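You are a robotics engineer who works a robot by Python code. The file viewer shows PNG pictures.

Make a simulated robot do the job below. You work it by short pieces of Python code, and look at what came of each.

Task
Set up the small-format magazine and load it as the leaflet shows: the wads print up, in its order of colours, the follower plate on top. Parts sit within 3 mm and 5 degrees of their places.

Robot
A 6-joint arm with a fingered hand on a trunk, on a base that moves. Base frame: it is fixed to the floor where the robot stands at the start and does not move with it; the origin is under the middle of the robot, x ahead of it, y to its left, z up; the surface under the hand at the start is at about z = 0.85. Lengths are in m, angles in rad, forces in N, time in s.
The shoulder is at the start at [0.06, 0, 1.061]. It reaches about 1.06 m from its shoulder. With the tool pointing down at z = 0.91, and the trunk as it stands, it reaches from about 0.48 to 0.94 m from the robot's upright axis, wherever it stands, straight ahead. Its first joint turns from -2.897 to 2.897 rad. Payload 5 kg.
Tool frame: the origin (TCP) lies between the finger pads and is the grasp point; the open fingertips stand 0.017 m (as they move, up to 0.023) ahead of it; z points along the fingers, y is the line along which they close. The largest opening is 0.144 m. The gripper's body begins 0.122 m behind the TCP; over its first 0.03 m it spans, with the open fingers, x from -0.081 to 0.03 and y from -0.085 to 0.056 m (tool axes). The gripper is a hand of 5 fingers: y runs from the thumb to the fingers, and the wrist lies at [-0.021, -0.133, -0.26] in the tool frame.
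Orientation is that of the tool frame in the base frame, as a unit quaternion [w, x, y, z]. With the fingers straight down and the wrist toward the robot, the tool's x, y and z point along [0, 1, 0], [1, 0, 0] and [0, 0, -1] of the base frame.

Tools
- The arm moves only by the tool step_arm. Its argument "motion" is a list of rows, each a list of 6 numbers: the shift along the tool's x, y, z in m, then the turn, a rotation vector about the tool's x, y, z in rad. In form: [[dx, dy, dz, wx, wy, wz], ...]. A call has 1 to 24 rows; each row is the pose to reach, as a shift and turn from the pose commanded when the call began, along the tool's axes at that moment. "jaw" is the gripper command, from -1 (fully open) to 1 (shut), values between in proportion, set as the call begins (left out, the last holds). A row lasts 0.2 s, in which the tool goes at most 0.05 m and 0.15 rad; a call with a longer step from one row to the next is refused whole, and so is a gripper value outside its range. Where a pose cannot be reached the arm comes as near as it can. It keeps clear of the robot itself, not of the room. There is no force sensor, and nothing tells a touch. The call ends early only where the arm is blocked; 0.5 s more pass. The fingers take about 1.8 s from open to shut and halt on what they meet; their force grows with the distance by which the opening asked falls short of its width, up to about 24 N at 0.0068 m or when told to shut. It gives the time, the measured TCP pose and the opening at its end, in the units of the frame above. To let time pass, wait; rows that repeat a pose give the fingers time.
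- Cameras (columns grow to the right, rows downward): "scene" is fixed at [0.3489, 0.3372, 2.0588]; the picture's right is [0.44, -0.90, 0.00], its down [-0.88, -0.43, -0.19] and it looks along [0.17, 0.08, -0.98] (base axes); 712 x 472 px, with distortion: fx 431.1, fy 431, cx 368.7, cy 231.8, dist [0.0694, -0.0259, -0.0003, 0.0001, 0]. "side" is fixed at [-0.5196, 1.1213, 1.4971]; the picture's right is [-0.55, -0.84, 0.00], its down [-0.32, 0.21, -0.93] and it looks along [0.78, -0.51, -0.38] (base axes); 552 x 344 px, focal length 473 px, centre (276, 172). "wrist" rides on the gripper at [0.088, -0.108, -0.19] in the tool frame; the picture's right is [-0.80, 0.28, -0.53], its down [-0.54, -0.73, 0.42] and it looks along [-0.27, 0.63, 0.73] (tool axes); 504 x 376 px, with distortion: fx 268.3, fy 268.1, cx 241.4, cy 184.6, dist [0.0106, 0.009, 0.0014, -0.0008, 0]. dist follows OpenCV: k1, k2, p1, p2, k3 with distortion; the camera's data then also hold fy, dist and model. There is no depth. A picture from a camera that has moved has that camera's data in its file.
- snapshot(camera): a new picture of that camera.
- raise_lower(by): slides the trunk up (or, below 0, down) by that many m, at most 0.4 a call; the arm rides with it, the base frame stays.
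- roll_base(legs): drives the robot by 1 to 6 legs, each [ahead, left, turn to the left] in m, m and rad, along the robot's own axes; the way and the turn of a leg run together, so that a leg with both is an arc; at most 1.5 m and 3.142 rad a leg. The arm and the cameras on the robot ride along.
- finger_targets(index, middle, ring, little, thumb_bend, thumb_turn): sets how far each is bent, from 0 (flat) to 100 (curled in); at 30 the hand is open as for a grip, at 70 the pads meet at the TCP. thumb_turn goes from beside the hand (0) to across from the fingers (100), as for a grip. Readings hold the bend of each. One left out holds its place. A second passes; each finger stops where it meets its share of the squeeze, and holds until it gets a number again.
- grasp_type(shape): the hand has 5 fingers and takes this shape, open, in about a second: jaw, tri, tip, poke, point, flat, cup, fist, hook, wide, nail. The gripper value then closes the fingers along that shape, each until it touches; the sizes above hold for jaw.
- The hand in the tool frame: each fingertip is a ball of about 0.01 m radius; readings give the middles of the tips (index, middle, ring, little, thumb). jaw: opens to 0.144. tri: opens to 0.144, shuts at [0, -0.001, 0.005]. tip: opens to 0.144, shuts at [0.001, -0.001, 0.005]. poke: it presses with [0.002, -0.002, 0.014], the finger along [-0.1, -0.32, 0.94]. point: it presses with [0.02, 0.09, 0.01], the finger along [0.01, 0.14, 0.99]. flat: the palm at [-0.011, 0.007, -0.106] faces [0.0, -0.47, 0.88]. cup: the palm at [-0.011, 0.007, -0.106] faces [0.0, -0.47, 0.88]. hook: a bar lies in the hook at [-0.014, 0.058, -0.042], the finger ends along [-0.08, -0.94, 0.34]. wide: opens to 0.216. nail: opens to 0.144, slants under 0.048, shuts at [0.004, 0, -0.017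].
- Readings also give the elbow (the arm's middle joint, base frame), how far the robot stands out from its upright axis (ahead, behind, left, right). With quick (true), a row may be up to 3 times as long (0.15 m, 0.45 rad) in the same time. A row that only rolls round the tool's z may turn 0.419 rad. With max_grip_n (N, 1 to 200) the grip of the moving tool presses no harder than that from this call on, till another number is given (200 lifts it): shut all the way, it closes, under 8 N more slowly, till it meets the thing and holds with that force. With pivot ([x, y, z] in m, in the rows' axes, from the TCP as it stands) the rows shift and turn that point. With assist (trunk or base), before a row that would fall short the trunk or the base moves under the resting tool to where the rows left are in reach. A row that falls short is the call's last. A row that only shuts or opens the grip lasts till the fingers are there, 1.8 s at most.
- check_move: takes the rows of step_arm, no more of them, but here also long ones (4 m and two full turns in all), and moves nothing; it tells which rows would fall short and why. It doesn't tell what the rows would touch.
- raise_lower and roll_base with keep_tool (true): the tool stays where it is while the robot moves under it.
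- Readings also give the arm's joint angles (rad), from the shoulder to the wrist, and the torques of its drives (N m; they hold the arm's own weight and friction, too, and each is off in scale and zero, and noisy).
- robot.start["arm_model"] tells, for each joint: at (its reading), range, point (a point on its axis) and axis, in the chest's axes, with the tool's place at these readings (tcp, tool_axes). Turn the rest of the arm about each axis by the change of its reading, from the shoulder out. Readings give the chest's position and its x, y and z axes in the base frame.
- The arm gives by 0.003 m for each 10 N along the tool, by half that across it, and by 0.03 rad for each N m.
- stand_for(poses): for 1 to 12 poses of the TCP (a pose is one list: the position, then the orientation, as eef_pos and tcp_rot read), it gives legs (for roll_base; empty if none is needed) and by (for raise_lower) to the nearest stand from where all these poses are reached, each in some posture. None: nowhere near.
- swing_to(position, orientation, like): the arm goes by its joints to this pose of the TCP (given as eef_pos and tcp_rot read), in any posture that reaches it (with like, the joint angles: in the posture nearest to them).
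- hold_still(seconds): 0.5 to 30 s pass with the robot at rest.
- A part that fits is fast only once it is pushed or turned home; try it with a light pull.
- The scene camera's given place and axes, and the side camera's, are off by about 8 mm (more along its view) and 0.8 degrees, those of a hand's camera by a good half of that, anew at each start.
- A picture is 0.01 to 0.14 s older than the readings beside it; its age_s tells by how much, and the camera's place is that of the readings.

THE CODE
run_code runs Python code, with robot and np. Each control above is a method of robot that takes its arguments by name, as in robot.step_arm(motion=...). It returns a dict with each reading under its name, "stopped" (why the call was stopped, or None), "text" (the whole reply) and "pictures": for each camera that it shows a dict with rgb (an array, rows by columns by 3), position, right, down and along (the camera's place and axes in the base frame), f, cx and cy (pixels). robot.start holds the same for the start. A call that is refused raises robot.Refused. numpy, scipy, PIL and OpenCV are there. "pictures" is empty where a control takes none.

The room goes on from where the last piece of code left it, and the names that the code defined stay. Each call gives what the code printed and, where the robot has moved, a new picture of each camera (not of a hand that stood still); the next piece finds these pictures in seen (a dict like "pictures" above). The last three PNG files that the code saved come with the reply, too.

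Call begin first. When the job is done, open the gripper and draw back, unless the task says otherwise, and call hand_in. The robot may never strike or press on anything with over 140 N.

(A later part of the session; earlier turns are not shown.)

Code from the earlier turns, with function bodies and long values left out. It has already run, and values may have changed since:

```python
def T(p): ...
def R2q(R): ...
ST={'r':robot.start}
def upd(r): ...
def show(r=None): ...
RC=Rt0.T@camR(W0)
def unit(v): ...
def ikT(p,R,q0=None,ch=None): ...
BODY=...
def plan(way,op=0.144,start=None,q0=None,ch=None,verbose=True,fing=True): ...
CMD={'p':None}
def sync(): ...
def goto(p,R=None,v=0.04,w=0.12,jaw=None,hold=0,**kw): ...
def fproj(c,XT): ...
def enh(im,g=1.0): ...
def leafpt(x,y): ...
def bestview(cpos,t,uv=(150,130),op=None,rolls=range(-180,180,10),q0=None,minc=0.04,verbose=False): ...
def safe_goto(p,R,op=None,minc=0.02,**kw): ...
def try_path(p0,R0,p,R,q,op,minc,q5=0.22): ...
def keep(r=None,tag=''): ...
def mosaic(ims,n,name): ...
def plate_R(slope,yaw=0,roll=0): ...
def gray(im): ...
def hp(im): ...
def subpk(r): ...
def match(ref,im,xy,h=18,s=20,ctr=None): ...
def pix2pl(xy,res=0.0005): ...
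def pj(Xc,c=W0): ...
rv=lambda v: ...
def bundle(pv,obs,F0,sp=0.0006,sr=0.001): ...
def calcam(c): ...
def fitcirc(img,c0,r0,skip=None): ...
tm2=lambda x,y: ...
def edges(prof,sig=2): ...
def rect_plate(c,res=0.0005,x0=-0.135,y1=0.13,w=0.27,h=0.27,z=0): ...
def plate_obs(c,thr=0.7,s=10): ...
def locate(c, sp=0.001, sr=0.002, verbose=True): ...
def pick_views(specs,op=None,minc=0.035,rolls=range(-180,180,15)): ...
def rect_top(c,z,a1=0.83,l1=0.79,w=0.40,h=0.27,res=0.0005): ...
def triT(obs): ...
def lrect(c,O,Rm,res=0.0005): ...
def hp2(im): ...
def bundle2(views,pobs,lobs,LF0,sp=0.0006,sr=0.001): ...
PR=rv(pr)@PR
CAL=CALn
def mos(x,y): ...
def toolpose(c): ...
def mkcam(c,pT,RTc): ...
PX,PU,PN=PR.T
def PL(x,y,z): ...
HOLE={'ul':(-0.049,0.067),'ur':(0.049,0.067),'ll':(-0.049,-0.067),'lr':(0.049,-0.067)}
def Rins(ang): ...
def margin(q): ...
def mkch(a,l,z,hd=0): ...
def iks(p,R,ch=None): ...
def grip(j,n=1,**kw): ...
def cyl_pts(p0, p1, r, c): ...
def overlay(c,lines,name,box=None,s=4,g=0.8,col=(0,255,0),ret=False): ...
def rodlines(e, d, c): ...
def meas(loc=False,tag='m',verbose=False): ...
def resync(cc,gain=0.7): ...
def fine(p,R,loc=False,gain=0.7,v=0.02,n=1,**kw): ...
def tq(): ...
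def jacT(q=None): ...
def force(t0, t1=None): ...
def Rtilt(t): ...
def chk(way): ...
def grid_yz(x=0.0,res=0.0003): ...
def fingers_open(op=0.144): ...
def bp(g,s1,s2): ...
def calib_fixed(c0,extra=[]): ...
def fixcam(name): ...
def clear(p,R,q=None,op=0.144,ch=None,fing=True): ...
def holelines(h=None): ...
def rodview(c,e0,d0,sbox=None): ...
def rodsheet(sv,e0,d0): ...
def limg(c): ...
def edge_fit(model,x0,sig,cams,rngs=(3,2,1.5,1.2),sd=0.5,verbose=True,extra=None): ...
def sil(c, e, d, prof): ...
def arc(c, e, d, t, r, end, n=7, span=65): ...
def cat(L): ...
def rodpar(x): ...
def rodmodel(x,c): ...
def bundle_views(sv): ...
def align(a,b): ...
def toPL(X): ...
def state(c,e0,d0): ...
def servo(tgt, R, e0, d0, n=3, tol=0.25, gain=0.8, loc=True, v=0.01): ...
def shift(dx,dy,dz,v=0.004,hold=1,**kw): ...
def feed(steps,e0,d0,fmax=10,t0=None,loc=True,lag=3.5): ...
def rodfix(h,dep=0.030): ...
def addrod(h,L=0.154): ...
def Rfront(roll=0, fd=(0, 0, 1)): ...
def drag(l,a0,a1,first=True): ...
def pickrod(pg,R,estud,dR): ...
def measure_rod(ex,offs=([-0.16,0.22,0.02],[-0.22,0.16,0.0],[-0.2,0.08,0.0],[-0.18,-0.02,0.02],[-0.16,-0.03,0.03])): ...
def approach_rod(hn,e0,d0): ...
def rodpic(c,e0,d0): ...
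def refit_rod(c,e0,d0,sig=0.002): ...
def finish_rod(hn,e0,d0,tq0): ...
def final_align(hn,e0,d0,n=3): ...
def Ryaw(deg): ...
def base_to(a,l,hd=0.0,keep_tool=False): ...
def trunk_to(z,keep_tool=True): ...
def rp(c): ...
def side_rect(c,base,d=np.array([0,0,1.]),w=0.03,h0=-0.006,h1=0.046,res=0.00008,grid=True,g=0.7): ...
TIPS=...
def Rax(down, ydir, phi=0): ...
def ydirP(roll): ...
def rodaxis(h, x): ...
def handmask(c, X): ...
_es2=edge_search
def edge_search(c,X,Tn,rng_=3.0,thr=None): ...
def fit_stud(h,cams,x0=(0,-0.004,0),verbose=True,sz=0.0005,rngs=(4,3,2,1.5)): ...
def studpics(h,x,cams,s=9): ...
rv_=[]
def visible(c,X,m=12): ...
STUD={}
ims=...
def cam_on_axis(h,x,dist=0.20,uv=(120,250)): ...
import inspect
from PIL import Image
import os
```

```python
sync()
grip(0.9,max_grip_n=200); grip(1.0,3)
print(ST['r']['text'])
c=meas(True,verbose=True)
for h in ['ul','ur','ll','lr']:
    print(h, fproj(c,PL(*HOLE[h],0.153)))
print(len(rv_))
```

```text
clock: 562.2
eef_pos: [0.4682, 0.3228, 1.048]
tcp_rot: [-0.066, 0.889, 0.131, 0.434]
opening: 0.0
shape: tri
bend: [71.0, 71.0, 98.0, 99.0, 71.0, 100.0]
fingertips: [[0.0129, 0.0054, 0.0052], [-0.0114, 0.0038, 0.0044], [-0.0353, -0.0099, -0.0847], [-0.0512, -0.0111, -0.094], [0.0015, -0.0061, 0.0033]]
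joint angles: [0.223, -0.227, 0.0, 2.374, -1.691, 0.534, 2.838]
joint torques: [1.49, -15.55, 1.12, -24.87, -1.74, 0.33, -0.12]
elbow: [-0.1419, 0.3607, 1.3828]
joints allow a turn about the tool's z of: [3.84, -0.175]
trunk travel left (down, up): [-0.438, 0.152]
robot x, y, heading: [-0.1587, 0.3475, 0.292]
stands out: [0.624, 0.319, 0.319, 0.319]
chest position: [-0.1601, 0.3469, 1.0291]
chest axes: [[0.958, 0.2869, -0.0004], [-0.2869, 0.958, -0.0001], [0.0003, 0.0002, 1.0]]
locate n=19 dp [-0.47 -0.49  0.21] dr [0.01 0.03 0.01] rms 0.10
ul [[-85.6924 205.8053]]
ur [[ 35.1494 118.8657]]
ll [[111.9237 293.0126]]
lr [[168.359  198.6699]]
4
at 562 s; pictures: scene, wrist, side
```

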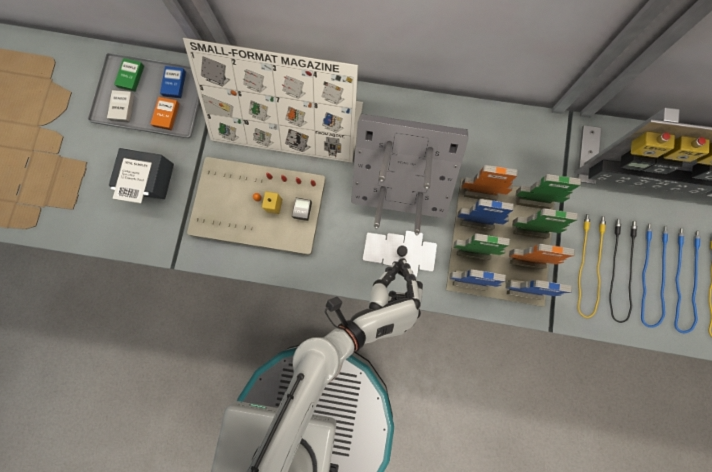

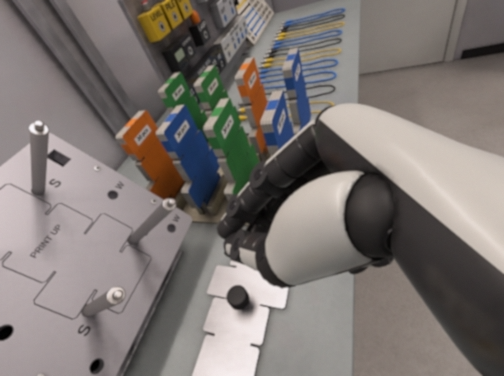

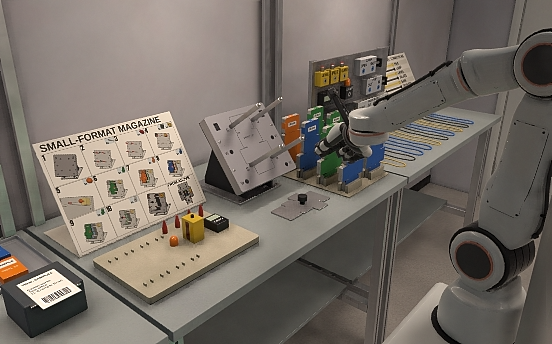

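```python
def circ(tp):
    P=np.array(tp)[[0,1,4]]
    A=2*(P[1:,:2]-P[0,:2]);b=(P[1:,:2]**2).sum(1)-(P[0,:2]**2).sum()
    c=np.linalg.solve(A,b);return np.r_[c,P[:,2].mean()],np.linalg.norm(P[0,:2]-c)
for j in (0.9,0.96):
    grip(j,3);print(j,ST['r']['opening'],np.array(ST['r']['fingertips'])[[0,1,4]].tolist(),circ(ST['r']['fingertips']))
Rh=Rax(-PN,ydirP(90),0)
way=[(PL(HOLE['ll'][0]-0.003,HOLE['ll'][1]-0.004,0.19),Rh)]
plan(way,op=0.005)
for h in ['ll','ul','ur','lr']:
    print(h,ikT(PL(HOLE[h][0]-0.003,HOLE[h][1]-0.004,0.15),Rh,np.array(ST['r']['joint angles'])))
```

```text
0.9 0.0065 [[0.0118, 0.0139, 0.0059], [-0.0114, 0.0138, 0.0062], [0.0006, -0.0149, 0.0045]] (array([0.0003, 0.0018, 0.0055]), np.float64(0.016716781690831562))
0.96 0.004 [[0.0128, 0.0098, 0.0054], [-0.0135, 0.0092, 0.0041], [0.0013, -0.0059, 0.0019]] (array([-0.0003,  0.0073,  0.0038]), np.float64(0.013330629172033379))
ik 0.0000 dq 0.05 [-0.   -0.14  0.    2.2  -1.55  0.77  2.66] {'rod_lr': (0.051, 11), 'rod_ll': (0.021, 11)}
ll (array([-0.0024, -0.0204,  0.    ,  2.1437, -1.6236,  0.7603,  2.764 ]), np.float64(2.2460667569715664e-06))
ul (array([-0.0022,  0.11  ,  0.    ,  1.7243, -1.3227,  0.8662,  2.3045]), np.float64(5.040203403019395e-06))
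ur (array([ 0.1977,  0.1371,  0.    ,  1.6918, -1.1911,  0.6707,  2.197 ]), np.float64(2.8606857077975344e-06))
lr (array([ 0.237 ,  0.011 ,  0.    ,  2.1091, -1.6469,  0.5231,  2.7833]), np.float64(5.023536313848802e-06))
at 565 s; pictures: scene, wrist, side
```

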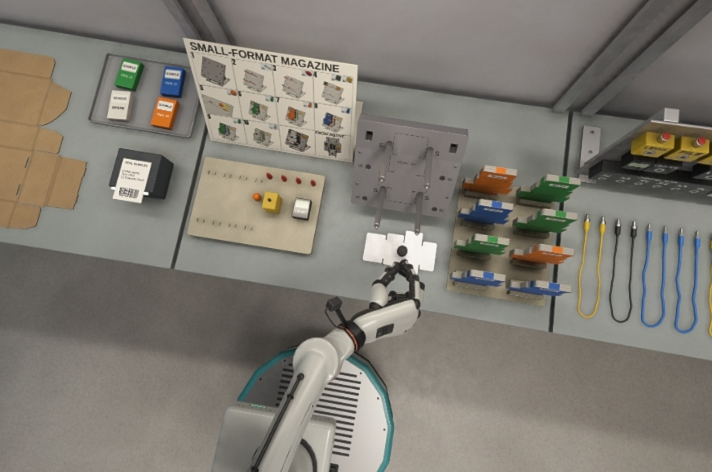

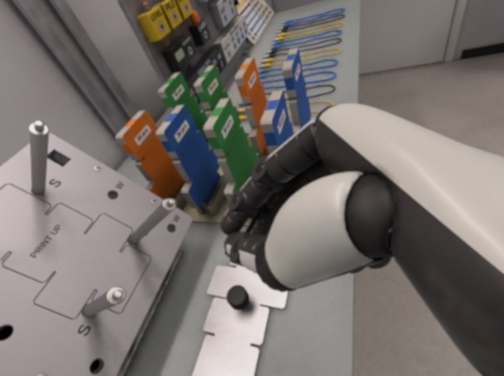

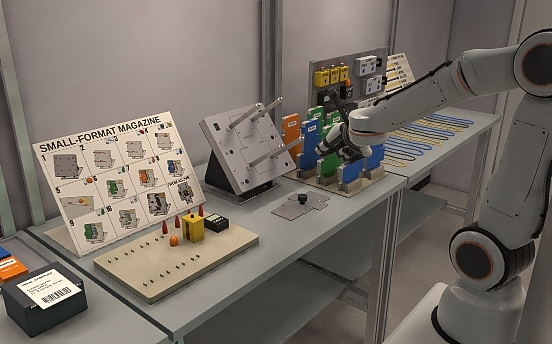

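```python
grip(0.8);grip(0.88,3);print(np.array(ST['r']['fingertips'])[[0,1,4]].tolist(),circ(ST['r']['fingertips']))
eN=np.array([0.0003,0.0025,0.0055]);dz=np.array([0,0,1.])
h='ll'
goto(PL(HOLE[h][0],HOLE[h][1]-0.004,0.19)-Rh@eN,Rh,v=0.03)
c=servo((HOLE[h][0],HOLE[h][1]-0.004,0.172),Rh,eN,dz,n=1)
e,d=rodaxis(h,[0,-0.004,0])
overlay(c,rodlines(e,d,c),'a.png',(130,170,330,330),5)
```

```text
[[0.0128, 0.0143, 0.0062], [-0.0126, 0.0139, 0.006], [-0.0003, -0.0148, 0.0042]] (array([0.0003, 0.0024, 0.0055]), np.float64(0.01724574628028304))
locate n=21 dp [ 0.35 -0.18 -0.52] dr [ 0.08  0.04 -0.02] rms 0.11
 err [0.13 0.68 0.07] tilt [0.09 0.05]
 err [0.17 0.66 0.56] tilt [0.08 0.08]
at 569 s; pictures: scene, wrist, side, a.png
```

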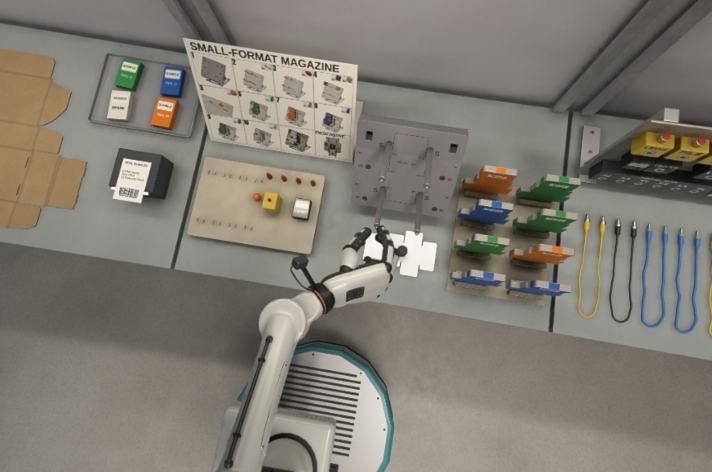

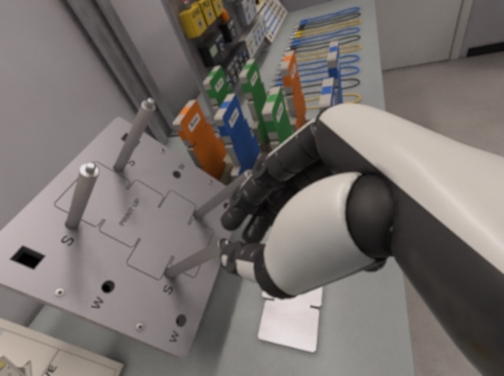

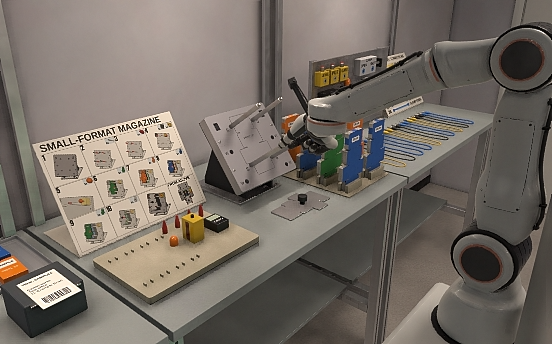

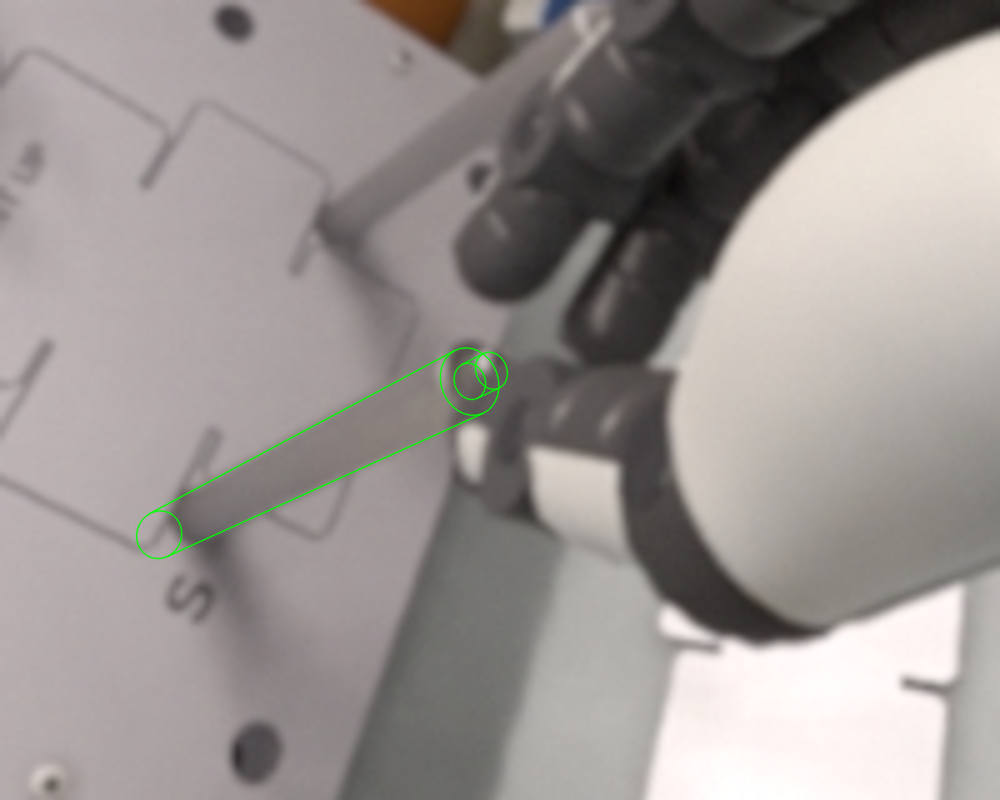

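```python
shift(0,0,-21,v=0.01)
c=meas(True);print(state(c,eN,dz));t0=tq()
grip(1.0,4,max_grip_n=200)
c=meas(True);print(state(c,eN,dz),np.array(ST['r']['fingertips'])[[0,1,4]].tolist(),circ(ST['r']['fingertips']),force(t0)@PR)
shift(0,3,0)
c=meas(True);print(state(c,eN,dz),force(t0)@PR)
for i in range(7):
    shift(0,0,-1.5);c=meas(True);F=force(t0)@PR;cc_,rr=circ(ST['r']['fingertips'])
    print(np.round(state(c,cc_,dz)[0],1),'F',np.round(F,1),'nest',np.round(cc_*1000,1),round(rr*1000,1))
    if F[2]>30 or rr>0.0162:break
e,d=rodaxis(h,[0,0,0])
overlay(c,rodlines(e,d,c),'a.png',(130,170,330,330),5)
```

```text
(array([-47.8985, -70.9299, 151.2876]), array([0.0984, 0.0516]))
(array([-48.2972, -70.6141, 151.8045]), array([0.1124, 0.1256])) [[0.0126, 0.0057, 0.0053], [-0.0125, 0.004, 0.0044], [0.0008, -0.0066, 0.0021]] (array([-0.    ,  0.006 ,  0.0039]), np.float64(0.01263188245769411)) [-2.062   0.2768  4.1178]
(array([-49.6879, -67.4913, 151.6491]), array([0.0389, 0.0508])) [-7.2649 -2.3498  5.4253]
[-42.  -68.1 153.6] F [-7.2 -2.   5.1] nest [-0.1 10.4  3.1] 15.0
[-41.7 -67.9 153.3] F [-8.5 -1.7  7.8] nest [-0.1 10.4  3.1] 15.0
[-42.1 -68.1 153. ] F [-6.9 -1.5 11.2] nest [-0.1 10.4  3.1] 15.0
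[-41.8 -68.5 152.8] F [-7.7 -0.2 11.8] nest [-0.1 10.4  3.1] 15.0
[-40.  -68.3 152.6] F [-8.5 -1.1 14.8] nest [-0.1 12.1  3.3] 16.1
[-40.  -68.1 152.4] F [-8.5 -0.9 17.7] nest [-0.1 12.1  3.3] 16.1
[-31.4 -67.6 152.5] F [-8.7 -1.5 23.1] nest [ 0.1 20.9  2.7] 24.3
at 577 s; pictures: scene, wrist, side, a.png
```

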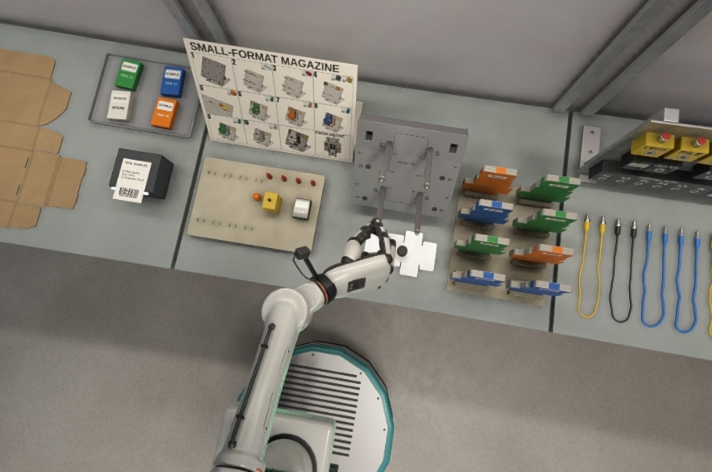

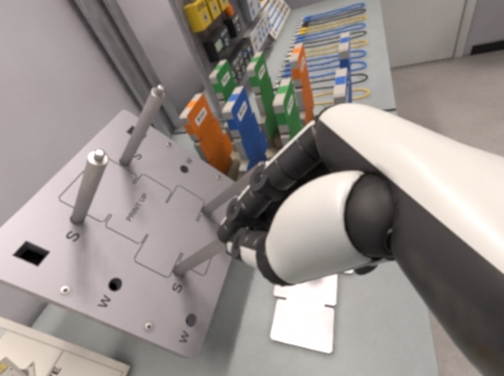

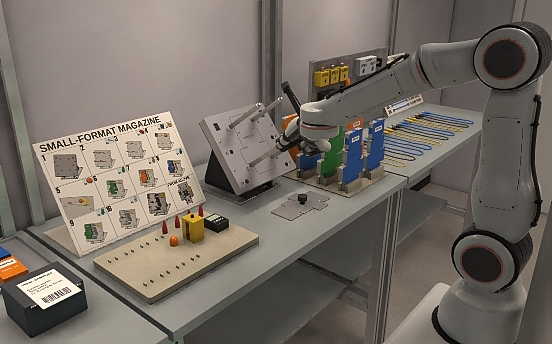

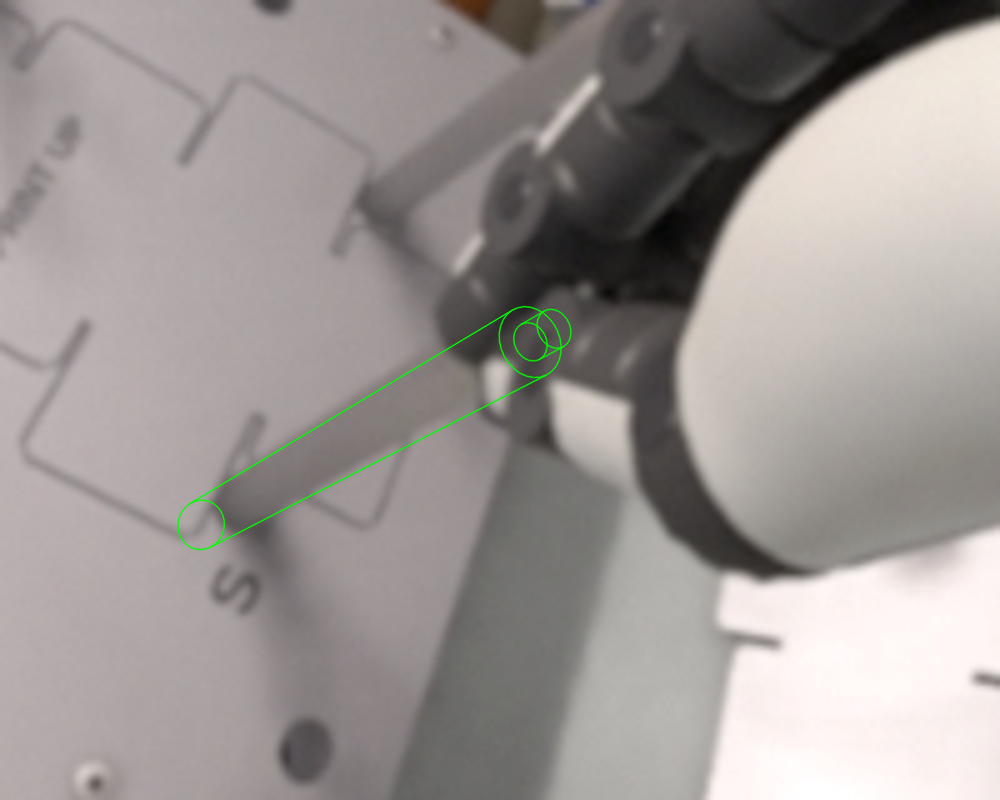

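```python
def rep():
    global c
    c=meas(True);F=force(t0)@PR
    print(np.round(state(c,eN,dz)[0],1),'F',np.round(F,1),np.round(np.array(ST['r']['fingertips'])[[0,1,4]]*1000,1).tolist());return F
for i in range(3):
    shift(-2,0,0);rep()
for i in range(4):
    shift(0,0,-1.5);F=rep()
    if F[2]>34:break
e,d=rodaxis(h,[0,0,0])
overlay(c,rodlines(e,d,c),'a.png',(130,170,330,330),5)
```

```text
[-52.2 -66.5 147.2] F [-8.2 -0.8 16.9] [[11.4, 1.1, 4.0], [-14.5, 0.0, 3.7], [0.3, -5.8, 3.2]]
[-54.2 -66.7 146. ] F [-7.9 -0.9 14.7] [[11.5, 1.7, 4.7], [-14.5, 0.0, 3.7], [-0.1, -5.8, 3.4]]
[-55.5 -67.1 145.1] F [-5.1  0.9  8.7] [[11.7, 3.4, 2.8], [-14.5, 0.0, 3.7], [0.3, -2.7, 2.4]]
[-55.5 -67.7 142.9] F [-6.1 -0.5  9.3] [[11.2, 0.7, 4.6], [-13.2, -0.5, 2.6], [-0.3, -2.2, 2.2]]
[-55.3 -67.7 142.3] F [-7.9 -0.1 10.7] [[12.3, 0.0, 4.5], [-12.6, -1.1, 1.3], [-0.3, -2.2, 2.2]]
[-55.3 -67.4 142.2] F [-7.9 -1.2 15. ] [[12.3, 0.0, 4.5], [-12.6, -1.1, 1.3], [-0.3, -2.2, 2.2]]
[-55.5 -67.4 137.9] F [-6.5  1.7  4.1] [[12.3, 0.0, 4.5], [-12.8, -0.7, 2.3], [-0.3, -2.2, 2.2]]
at 582 s; pictures: scene, wrist, side, a.png
```

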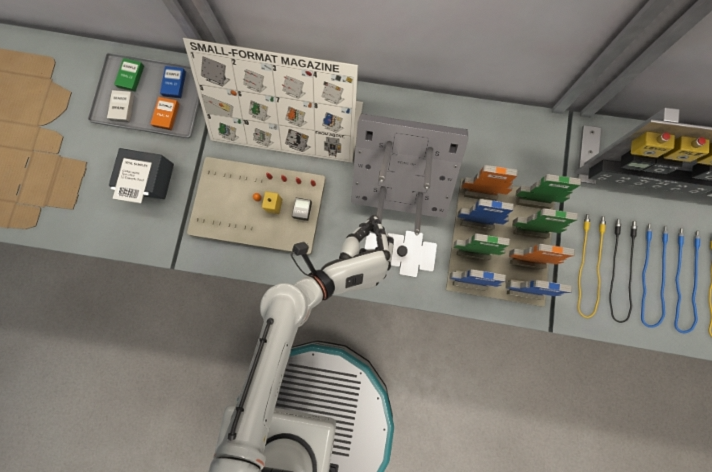

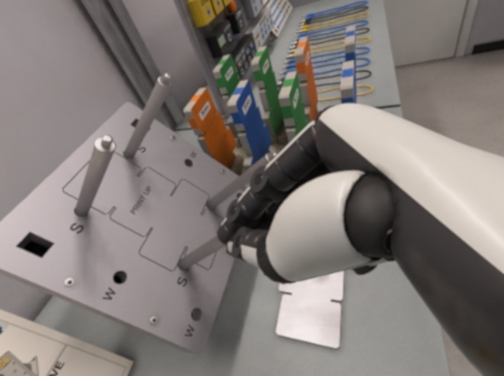

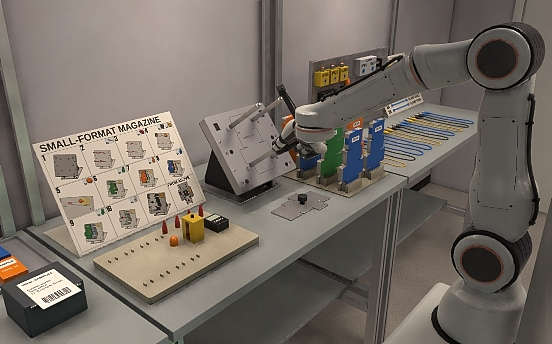

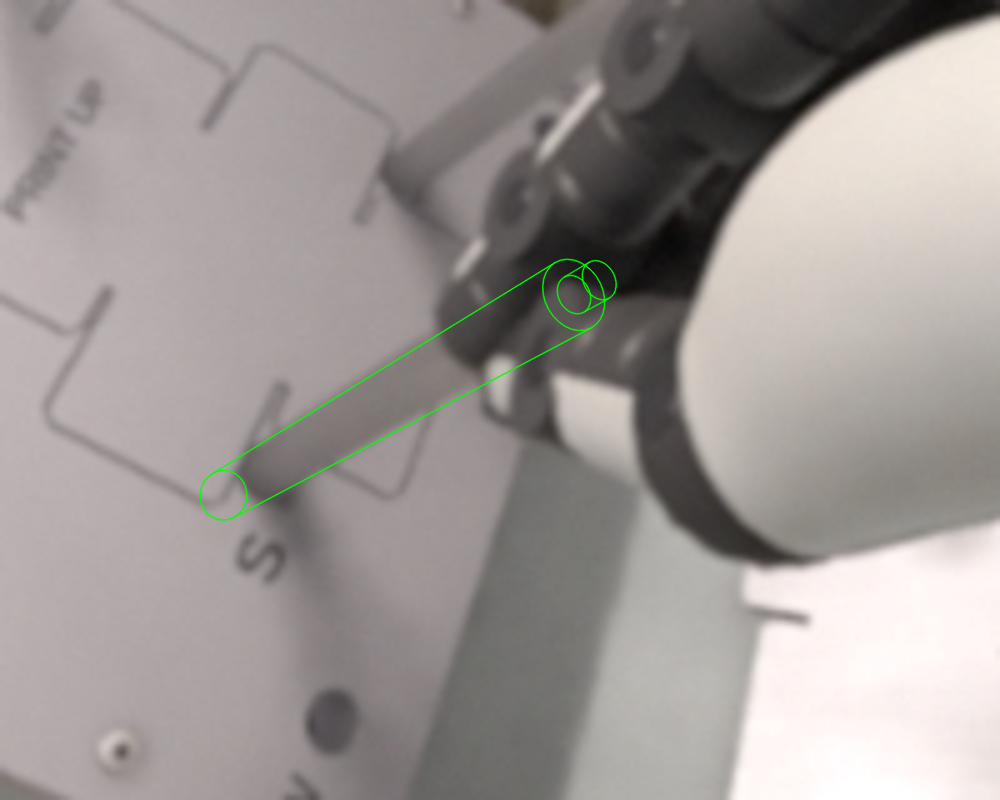

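```python
for s in (3,4,4,5,8):
    shift(0,0,s);rep()
shift(0,0,25,v=0.02)
grip(0.8,2)
goto(PL(0.0,-0.13,0.21),Rh,v=0.03,hold=1)
c=meas(True,verbose=True)
L=[]
for hh in ('ll','lr','ur'):
    e,d=rodaxis(hh,[0,-0.004,0]);L+=rodlines(e,d,c)
overlay(c,L,'a.png',(0,100,240,360),4)
```

```text
[-55.9 -68.2 138.1] F [-5.  -0.2 -0.8] [[12.5, 0.9, 4.6], [-12.8, -0.7, 2.3], [-0.3, -2.2, 2.2]]
[-55.9 -67.4 141.3] F [-5.3 -0.6 -2.4] [[12.5, 0.9, 4.6], [-12.8, -0.7, 2.3], [-0.3, -2.2, 2.2]]
[-54.9 -67.8 146.2] F [-4.  -1.8  1.8] [[12.5, 2.3, 4.4], [-13.1, 0.8, 3.1], [0.4, -4.9, 3.5]]
[-54.2 -68.  151.5] F [-0.6 -1.   2. ] [[12.3, 3.9, 4.6], [-11.6, 2.8, 3.9], [0.7, -2.7, 2.8]]
[-54.3 -67.9 159.3] F [-1.7 -1.8  5.6] [[12.3, 5.0, 5.0], [-13.6, 1.9, 3.6], [-0.4, -0.7, 2.0]]
locate n=21 dp [-0.28 -0.26 -0.03] dr [0.05 0.03 0.06] rms 0.09
at 591 s; pictures: scene, wrist, side, a.png
```

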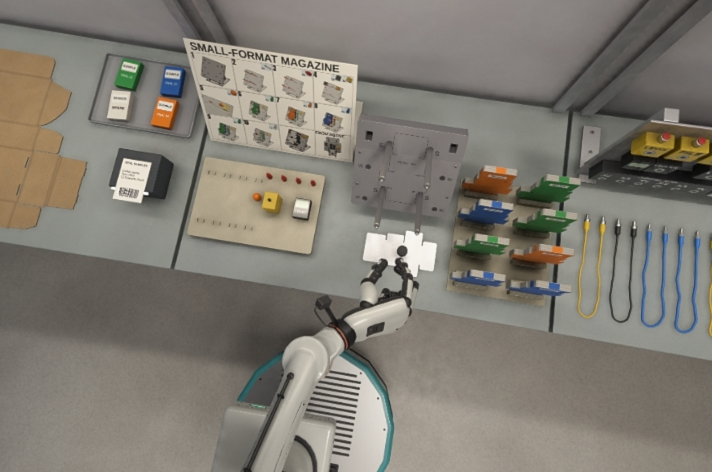

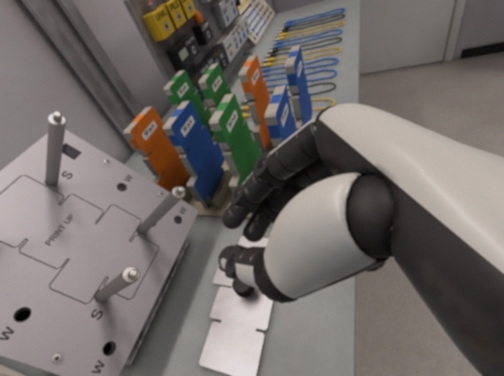

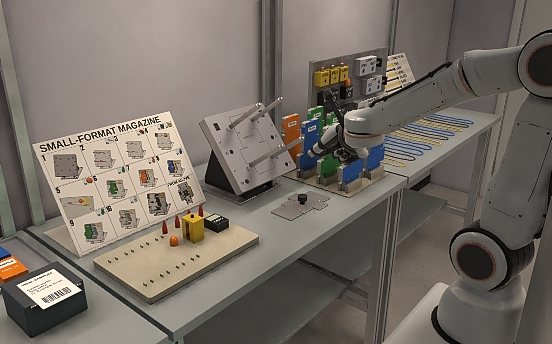

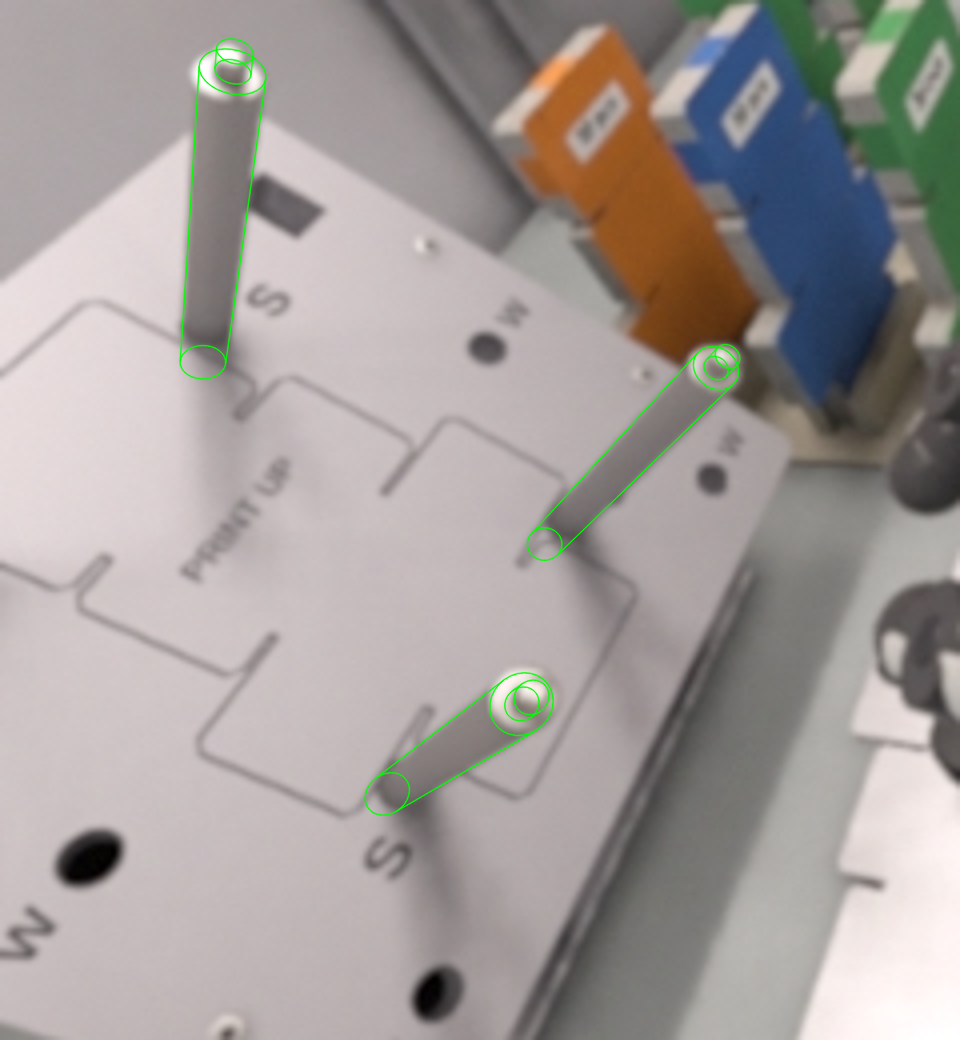

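```python
def tiplines(e,d,c):
    # e: centre of the base, d: toward the point
    o=T(c['position']);v=o-e;v=unit(v-d*(v@d));w=np.cross(d,v);L=[]
    for s in (1,-1):L.append(np.array([e+d*t+s*w*r for t,r in ((0,0.0065),(0.0145,0.0065),(0.035,0.002))]))
    for t,r in ((0,0.0065),(0.035,0.002)):L.append(np.array([e+d*t+r*(v*np.cos(a)+w*np.sin(a)) for a in np.linspace(0,2*np.pi,30)]))
    return L
ims=[]
for sh in ('tri','tip'):
    upd(robot.grasp_type(shape=sh));grip(0.83,6);c=meas(False);print(sh,ST['r']['opening'],np.round(c['tips']*1000,1).tolist())
    for phi in (0,20,40):
        dn=np.array([np.sin(np.radians(phi)),0,np.cos(np.radians(phi))]);e=np.array([0.0005,0.002 if sh=='tri' else 0,0.005])+dn*0.0115
        ims.append(overlay(c,tiplines(c['tp']+c['tR']@e,-c['tR']@dn,c),'',(195,190,295,290),4,ret=True))
mosaic(ims,3,'a.png')
print(BODY)
```

```text
tri 0.0119 [[12.0, 15.5, 5.2], [-12.0, 16.2, 5.3], [-34.4, -10.2, -78.2], [-51.3, -12.0, -87.8], [-0.3, -17.8, 3.9]]
tip 0.0117 [[1.1, 15.9, 5.2], [-12.8, -4.4, -67.0], [-35.0, -11.0, -79.0], [-51.9, -12.2, -88.1], [-0.3, -17.2, 4.1]]
[[ 0.088 -0.108 -0.19   0.03 ]
 [ 0.05  -0.12  -0.22   0.03 ]
 [-0.021 -0.133 -0.26   0.05 ]
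 [-0.021 -0.091 -0.204  0.045]
 [-0.021 -0.05  -0.15   0.04 ]
 [ 0.005  0.03  -0.11   0.025]
 [-0.025  0.03  -0.11   0.025]
 [-0.058  0.025 -0.115  0.024]
 [ 0.    -0.01  -0.13   0.032]
 [-0.05  -0.01  -0.135  0.03 ]
 [ 0.    -0.05  -0.11   0.03 ]]
at 599 s; pictures: scene, wrist, side, a.png
```

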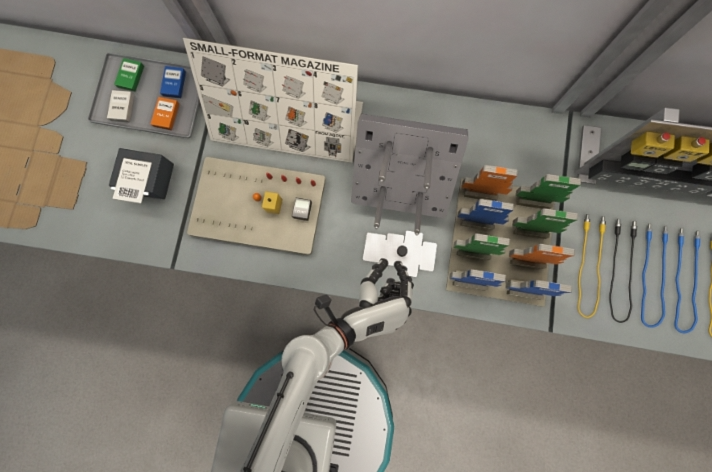

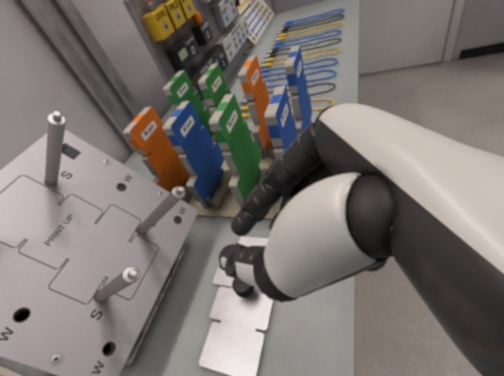

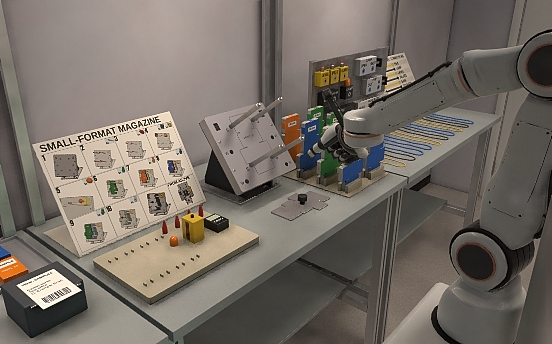

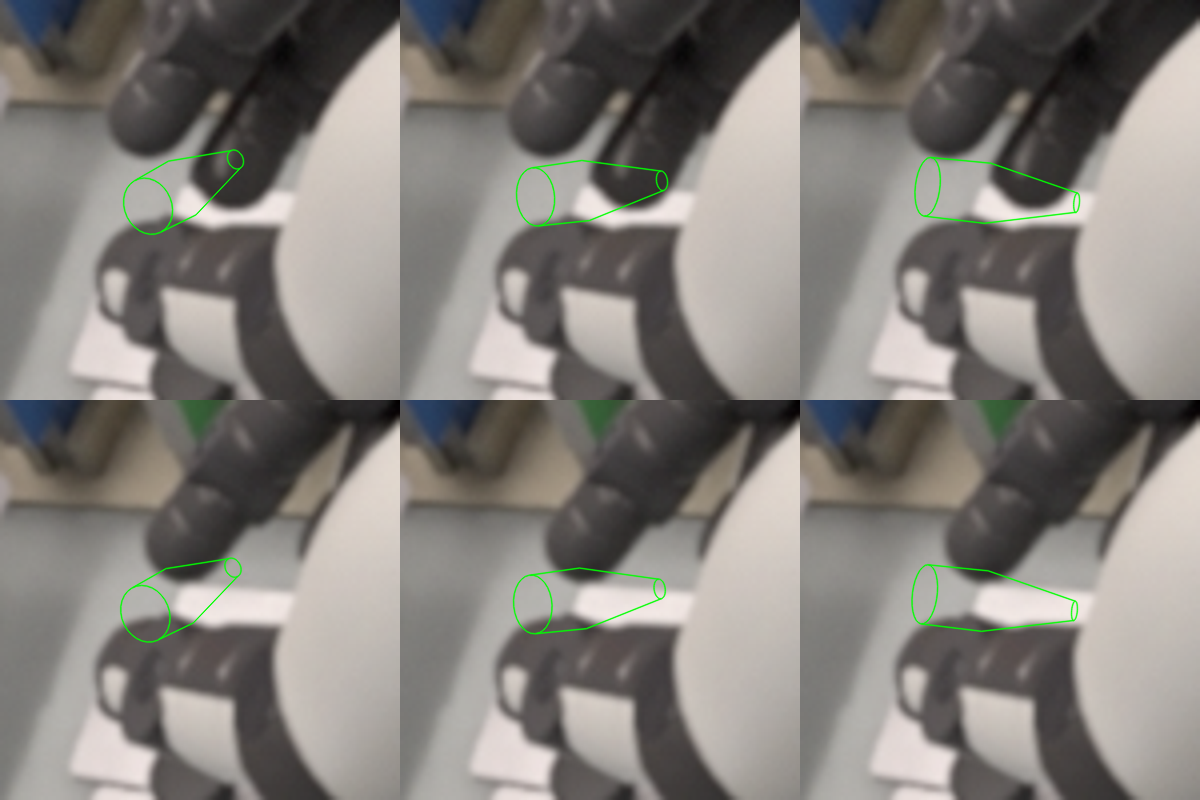

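```python
print(TIPS)
_fo=fingers_open
SHAPE={'s':'tip'}
def fingers_open(op=0.144):
    F=_fo(op)
    if op is not None and SHAPE['s']=='tip':
        F=F.copy();F[[0,3,5],0]=[0.001,0.003,0.006];F[1]=[-0.013,-0.004,-0.066,0.012];F[4]=[-0.013,0.012,-0.052,0.012];F[6]=[-0.013,0.04,-0.052,0.013]
    return F
PHI=22
def dn_(phi): return np.array([np.sin(np.radians(phi)),0,np.cos(np.radians(phi))])
eP=np.array([0.0005,-0.0005,0.0047])
def yd(deg): return np.array([np.cos(np.radians(deg)),np.sin(np.radians(deg)),0])
qn=np.array([-0.3,0.68,0,1.3,-0.85,0.79,0.41])
for i in range(4):
    for yaw in (-30,-15,0,15,30):
        R=Rax([0,0,-1],yd(yaw),PHI);p=np.array([TIPS[i][0],TIPS[i][1],0.8715+0.012])-R@eP
        q,e=ikT(p,R,qn);cl=clear(p,R,q,0.025)
        print(i,yaw,'%.4f'%e,np.round(q,2),{k:v for k,v in cl.items() if v[0]<0.03 and k not in('tips','table')})
Rp=Rax(-PN,ydirP(90),PHI)
for h in HOLE:
    p=PL(*HOLE[h],0.157)-Rp@eP;q,e=ikT(p,Rp,np.array(ST['r']['joint angles']));print(h,'%.4f'%e,np.round(q,2),{k:v for k,v in clear(p,Rp,q,0.025).items() if v[0]<0.05})
```

```text
[array([0.7586, 0.5647, 0.8715]), array([0.7584, 0.5231, 0.8715]), array([0.7579, 0.4814, 0.8715]), array([0.7581, 0.4395, 0.8715])]
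0 -30 0.0000 [-0.45  1.13  0.    0.56 -1.24  1.66  0.45] {'tray': (0.002, 11), 'lamp': (0.015, 20)}
0 -15 0.0000 [-0.44  0.91  0.    0.94 -1.12  1.28  0.51] {'tray': (0.002, 11), 'yellow': (0.026, 20), 'lamp': (0.01, 20)}
0 0 0.0000 [-0.41  0.78  0.    1.17 -1.03  0.96  0.45] {'tray': (0.002, 11), 'yellow': (0.017, 20), 'lamp': (0.007, 20)}
0 15 0.0000 [-0.37  0.69  0.    1.32 -0.87  0.69  0.28] {'tray': (0.002, 11), 'yellow': (0.008, 21), 'lamp': (0.011, 20)}
0 30 0.0000 [-0.31  0.64  0.    1.4  -0.54  0.47 -0.14] {'tray': (0.002, 11), 'yellow': (-0.002, 22), 'lamp': (0.018, 20)}
1 -30 0.0000 [-0.4   1.02  0.    0.76 -1.21  1.53  0.53] {'tray': (0.002, 11), 'yellow': (0.017, 21), 'lamp': (0.027, 20)}
1 -15 0.0000 [-0.38  0.85  0.    1.05 -1.11  1.19  0.54] {'tray': (0.002, 11), 'yellow': (0.005, 22)}
1 0 0.0000 [-0.35  0.73  0.    1.25 -1.01  0.89  0.45] {'tray': (0.002, 11), 'yellow': (-0.004, 22)}
1 15 0.0000 [-0.31  0.66  0.    1.38 -0.84  0.62  0.24] {'tray': (0.002, 11), 'yellow': (-0.006, 22)}
1 30 0.0000 [-0.25  0.61  0.    1.46 -0.45  0.42 -0.25] {'tray': (0.002, 11), 'yellow': (-0.006, 22), 'counter': (0.028, 20)}
2 -30 0.0000 [-0.34  0.94  0.    0.89 -1.18  1.44  0.57] {'tray': (0.002, 11), 'yellow': (0.013, 22), 'counter': (0.026, 13)}
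2 -15 0.0000 [-0.33  0.8   0.    1.14 -1.1   1.11  0.55] {'tray': (0.002, 11), 'yellow': (0.002, 22), 'counter': (0.019, 20)}
2 0 0.0000 [-0.29  0.69  0.    1.32 -1.    0.82  0.44] {'tray': (0.002, 11), 'yellow': (-0.0, 22), 'counter': (0.011, 20)}
2 15 0.0000 [-0.24  0.62  0.    1.43 -0.8   0.56  0.19] {'tray': (0.002, 11), 'yellow': (0.01, 22), 'counter': (0.006, 20)}
2 30 0.0000 [-0.18  0.59  0.    1.5  -0.33  0.39 -0.39] {'tray': (0.002, 11), 'yellow': (0.024, 22), 'counter': (0.007, 20)}
3 -30 0.0000 [-0.29  0.89  0.    0.98 -1.16  1.35  0.58] {'tray': (0.002, 11), 'yellow': (0.026, 22), 'counter': (0.015, 20)}
3 -15 0.0000 [-0.27  0.76  0.    1.21 -1.08  1.04  0.55] {'tray': (0.002, 11), 'yellow': (0.028, 22), 'counter': (0.01, 20)}
3 0 0.0000 [-0.23  0.66  0.    1.37 -0.97  0.76  0.42] {'tray': (0.002, 11), 'counter': (0.007, 20)}
3 15 0.0000 [-0.17  0.6   0.    1.47 -0.74  0.51  0.12] {'tray': (0.002, 11), 'counter': (0.006, 20)}
3 30 0.0000 [-0.11  0.57  0.    1.52 -0.18  0.37 -0.56] {'tray': (0.002, 11), 'counter': (0.008, 20)}
ul 0.0000 [ 0.01  0.29  0.    1.3  -1.1   1.35  1.53] {'rod_ur': (0.047, 14), 'rod_ul': (0.004, 13)}
ur 0.0000 [ 0.18  0.32  0.    1.26 -0.98  1.22  1.42] {'rod_ur': (0.004, 13), 'rod_ul': (0.047, 20)}
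ll 0.0000 [ 0.01  0.07  0.    1.83 -1.14  1.07  1.88] {'rod_lr': (0.047, 14), 'rod_ll': (0.004, 13)}
lr 0.0000 [ 0.21  0.1   0.    1.79 -1.04  0.91  1.75] {'rod_lr': (0.004, 13), 'rod_ll': (0.047, 20)}
at 599 s; pictures: none, as the robot has not moved
```

```python
YAW=[-15,-30,-30,-15]
i=0
Rk=Rax([0,0,-1],yd(YAW[i]),PHI);pk=TIPS[i]+[0,0,0.012]-Rk@eP
grip(0.66,2)
way=[(np.array([0.50,0.22,1.16]),Rp),(np.array([0.60,0.48,1.12]),Rk),(pk+[0,0,0.09],Rk)]
plan(way,op=0.025);print(chk(way))
```

```text
ik 0.0000 dq 0.26 [ 0.07 -0.3   0.    1.98 -1.06  1.21  1.59] {}
ik 0.0000 dq 0.06 [-0.42  0.22  0.    1.44 -1.12  1.44  0.29] {}
ik 0.0000 dq 0.09 [-0.44  0.88  0.    0.79 -1.13  1.45  0.31] {'yellow': (0.042, 13), 'tips': (0.054, 13)}
every row is in reach
fingertips at the last pose, as now bent (base frame): [[0.584, 0.762, 0.974], [0.557, 0.776, 1.046], [0.552, 0.759, 1.066], [0.551, 0.747, 1.081], [0.539, 0.76, 0.976]]
at 600 s; pictures: scene, wrist, side
```

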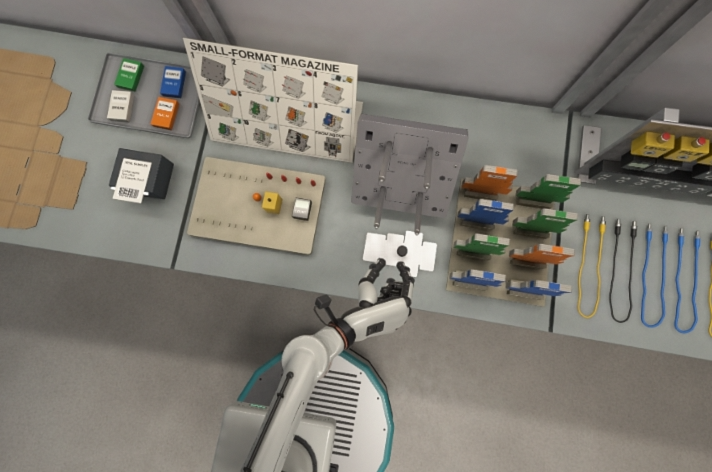

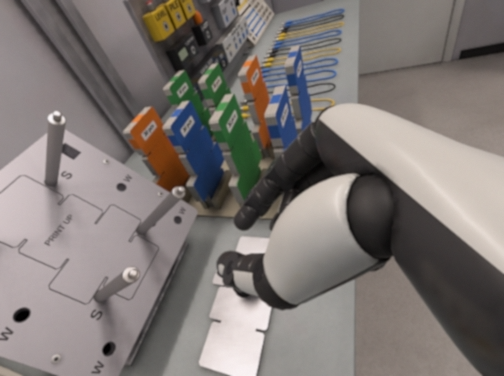

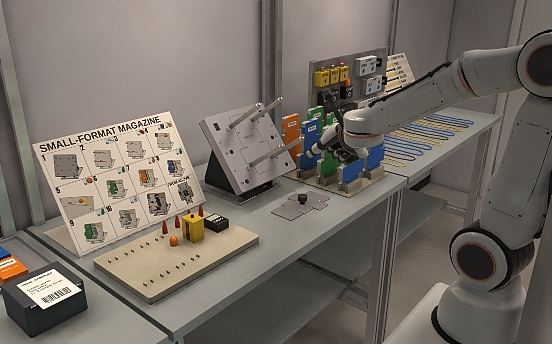

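```python
for p,R in way: goto(p,R,v=0.045,w=0.13)
goto(pk+[0,0,0.045],Rk,v=0.02,hold=1)
c=meas(False)
up=np.array([0,0,1.])
L=[]
for t in TIPS:L+=tiplines(t,up,c)
overlay(c,L,'a.png',(110,130,290,300),6)
c_a=c
```

```text
at 608 s; pictures: scene, wrist, side, a.png
```

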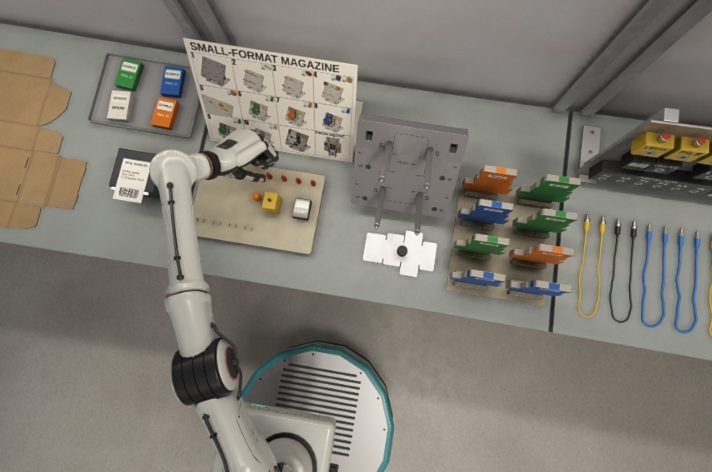

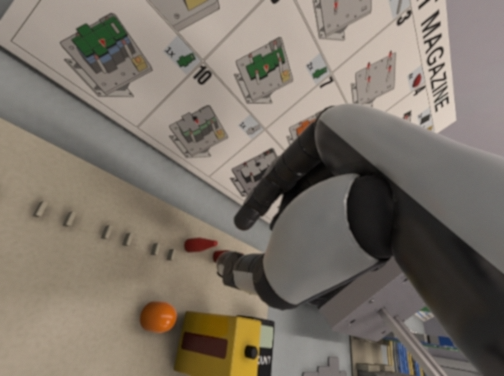

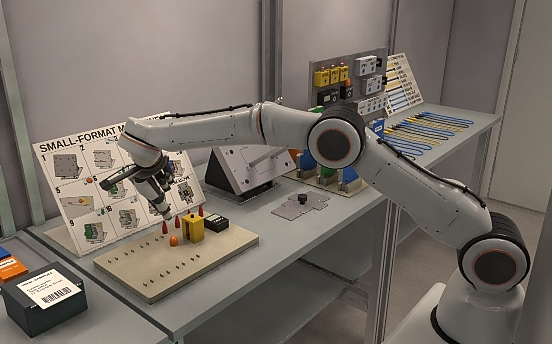

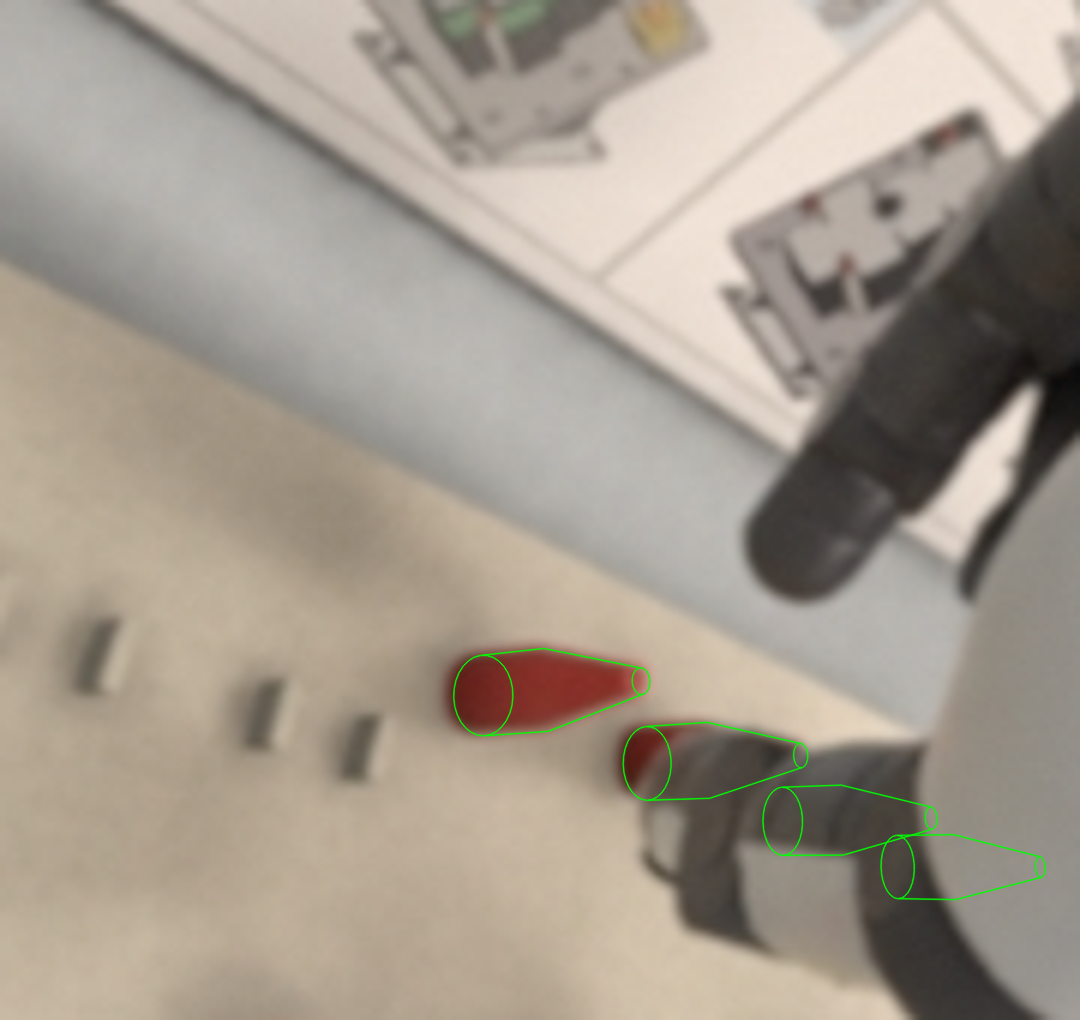

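```python
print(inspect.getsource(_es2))
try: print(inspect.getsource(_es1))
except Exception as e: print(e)
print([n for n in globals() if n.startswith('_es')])
goto(pk+[0,0,0.02],Rk,v=0.01,hold=1);c_b=meas(False)
c=fine(pk+[0,0,0.004],Rk,v=0.008);c_c=c
print(np.round(c['tips']*1000,1).tolist())
overlay(c,tiplines(TIPS[0],up,c),'a.png',(180,180,300,290),8)
```

```text
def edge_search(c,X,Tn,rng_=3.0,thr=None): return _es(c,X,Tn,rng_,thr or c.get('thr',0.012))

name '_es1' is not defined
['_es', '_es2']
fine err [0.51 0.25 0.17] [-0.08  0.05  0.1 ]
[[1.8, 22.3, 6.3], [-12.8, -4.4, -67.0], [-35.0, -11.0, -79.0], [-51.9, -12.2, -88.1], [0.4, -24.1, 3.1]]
at 611 s; pictures: scene, wrist, side, a.png
```

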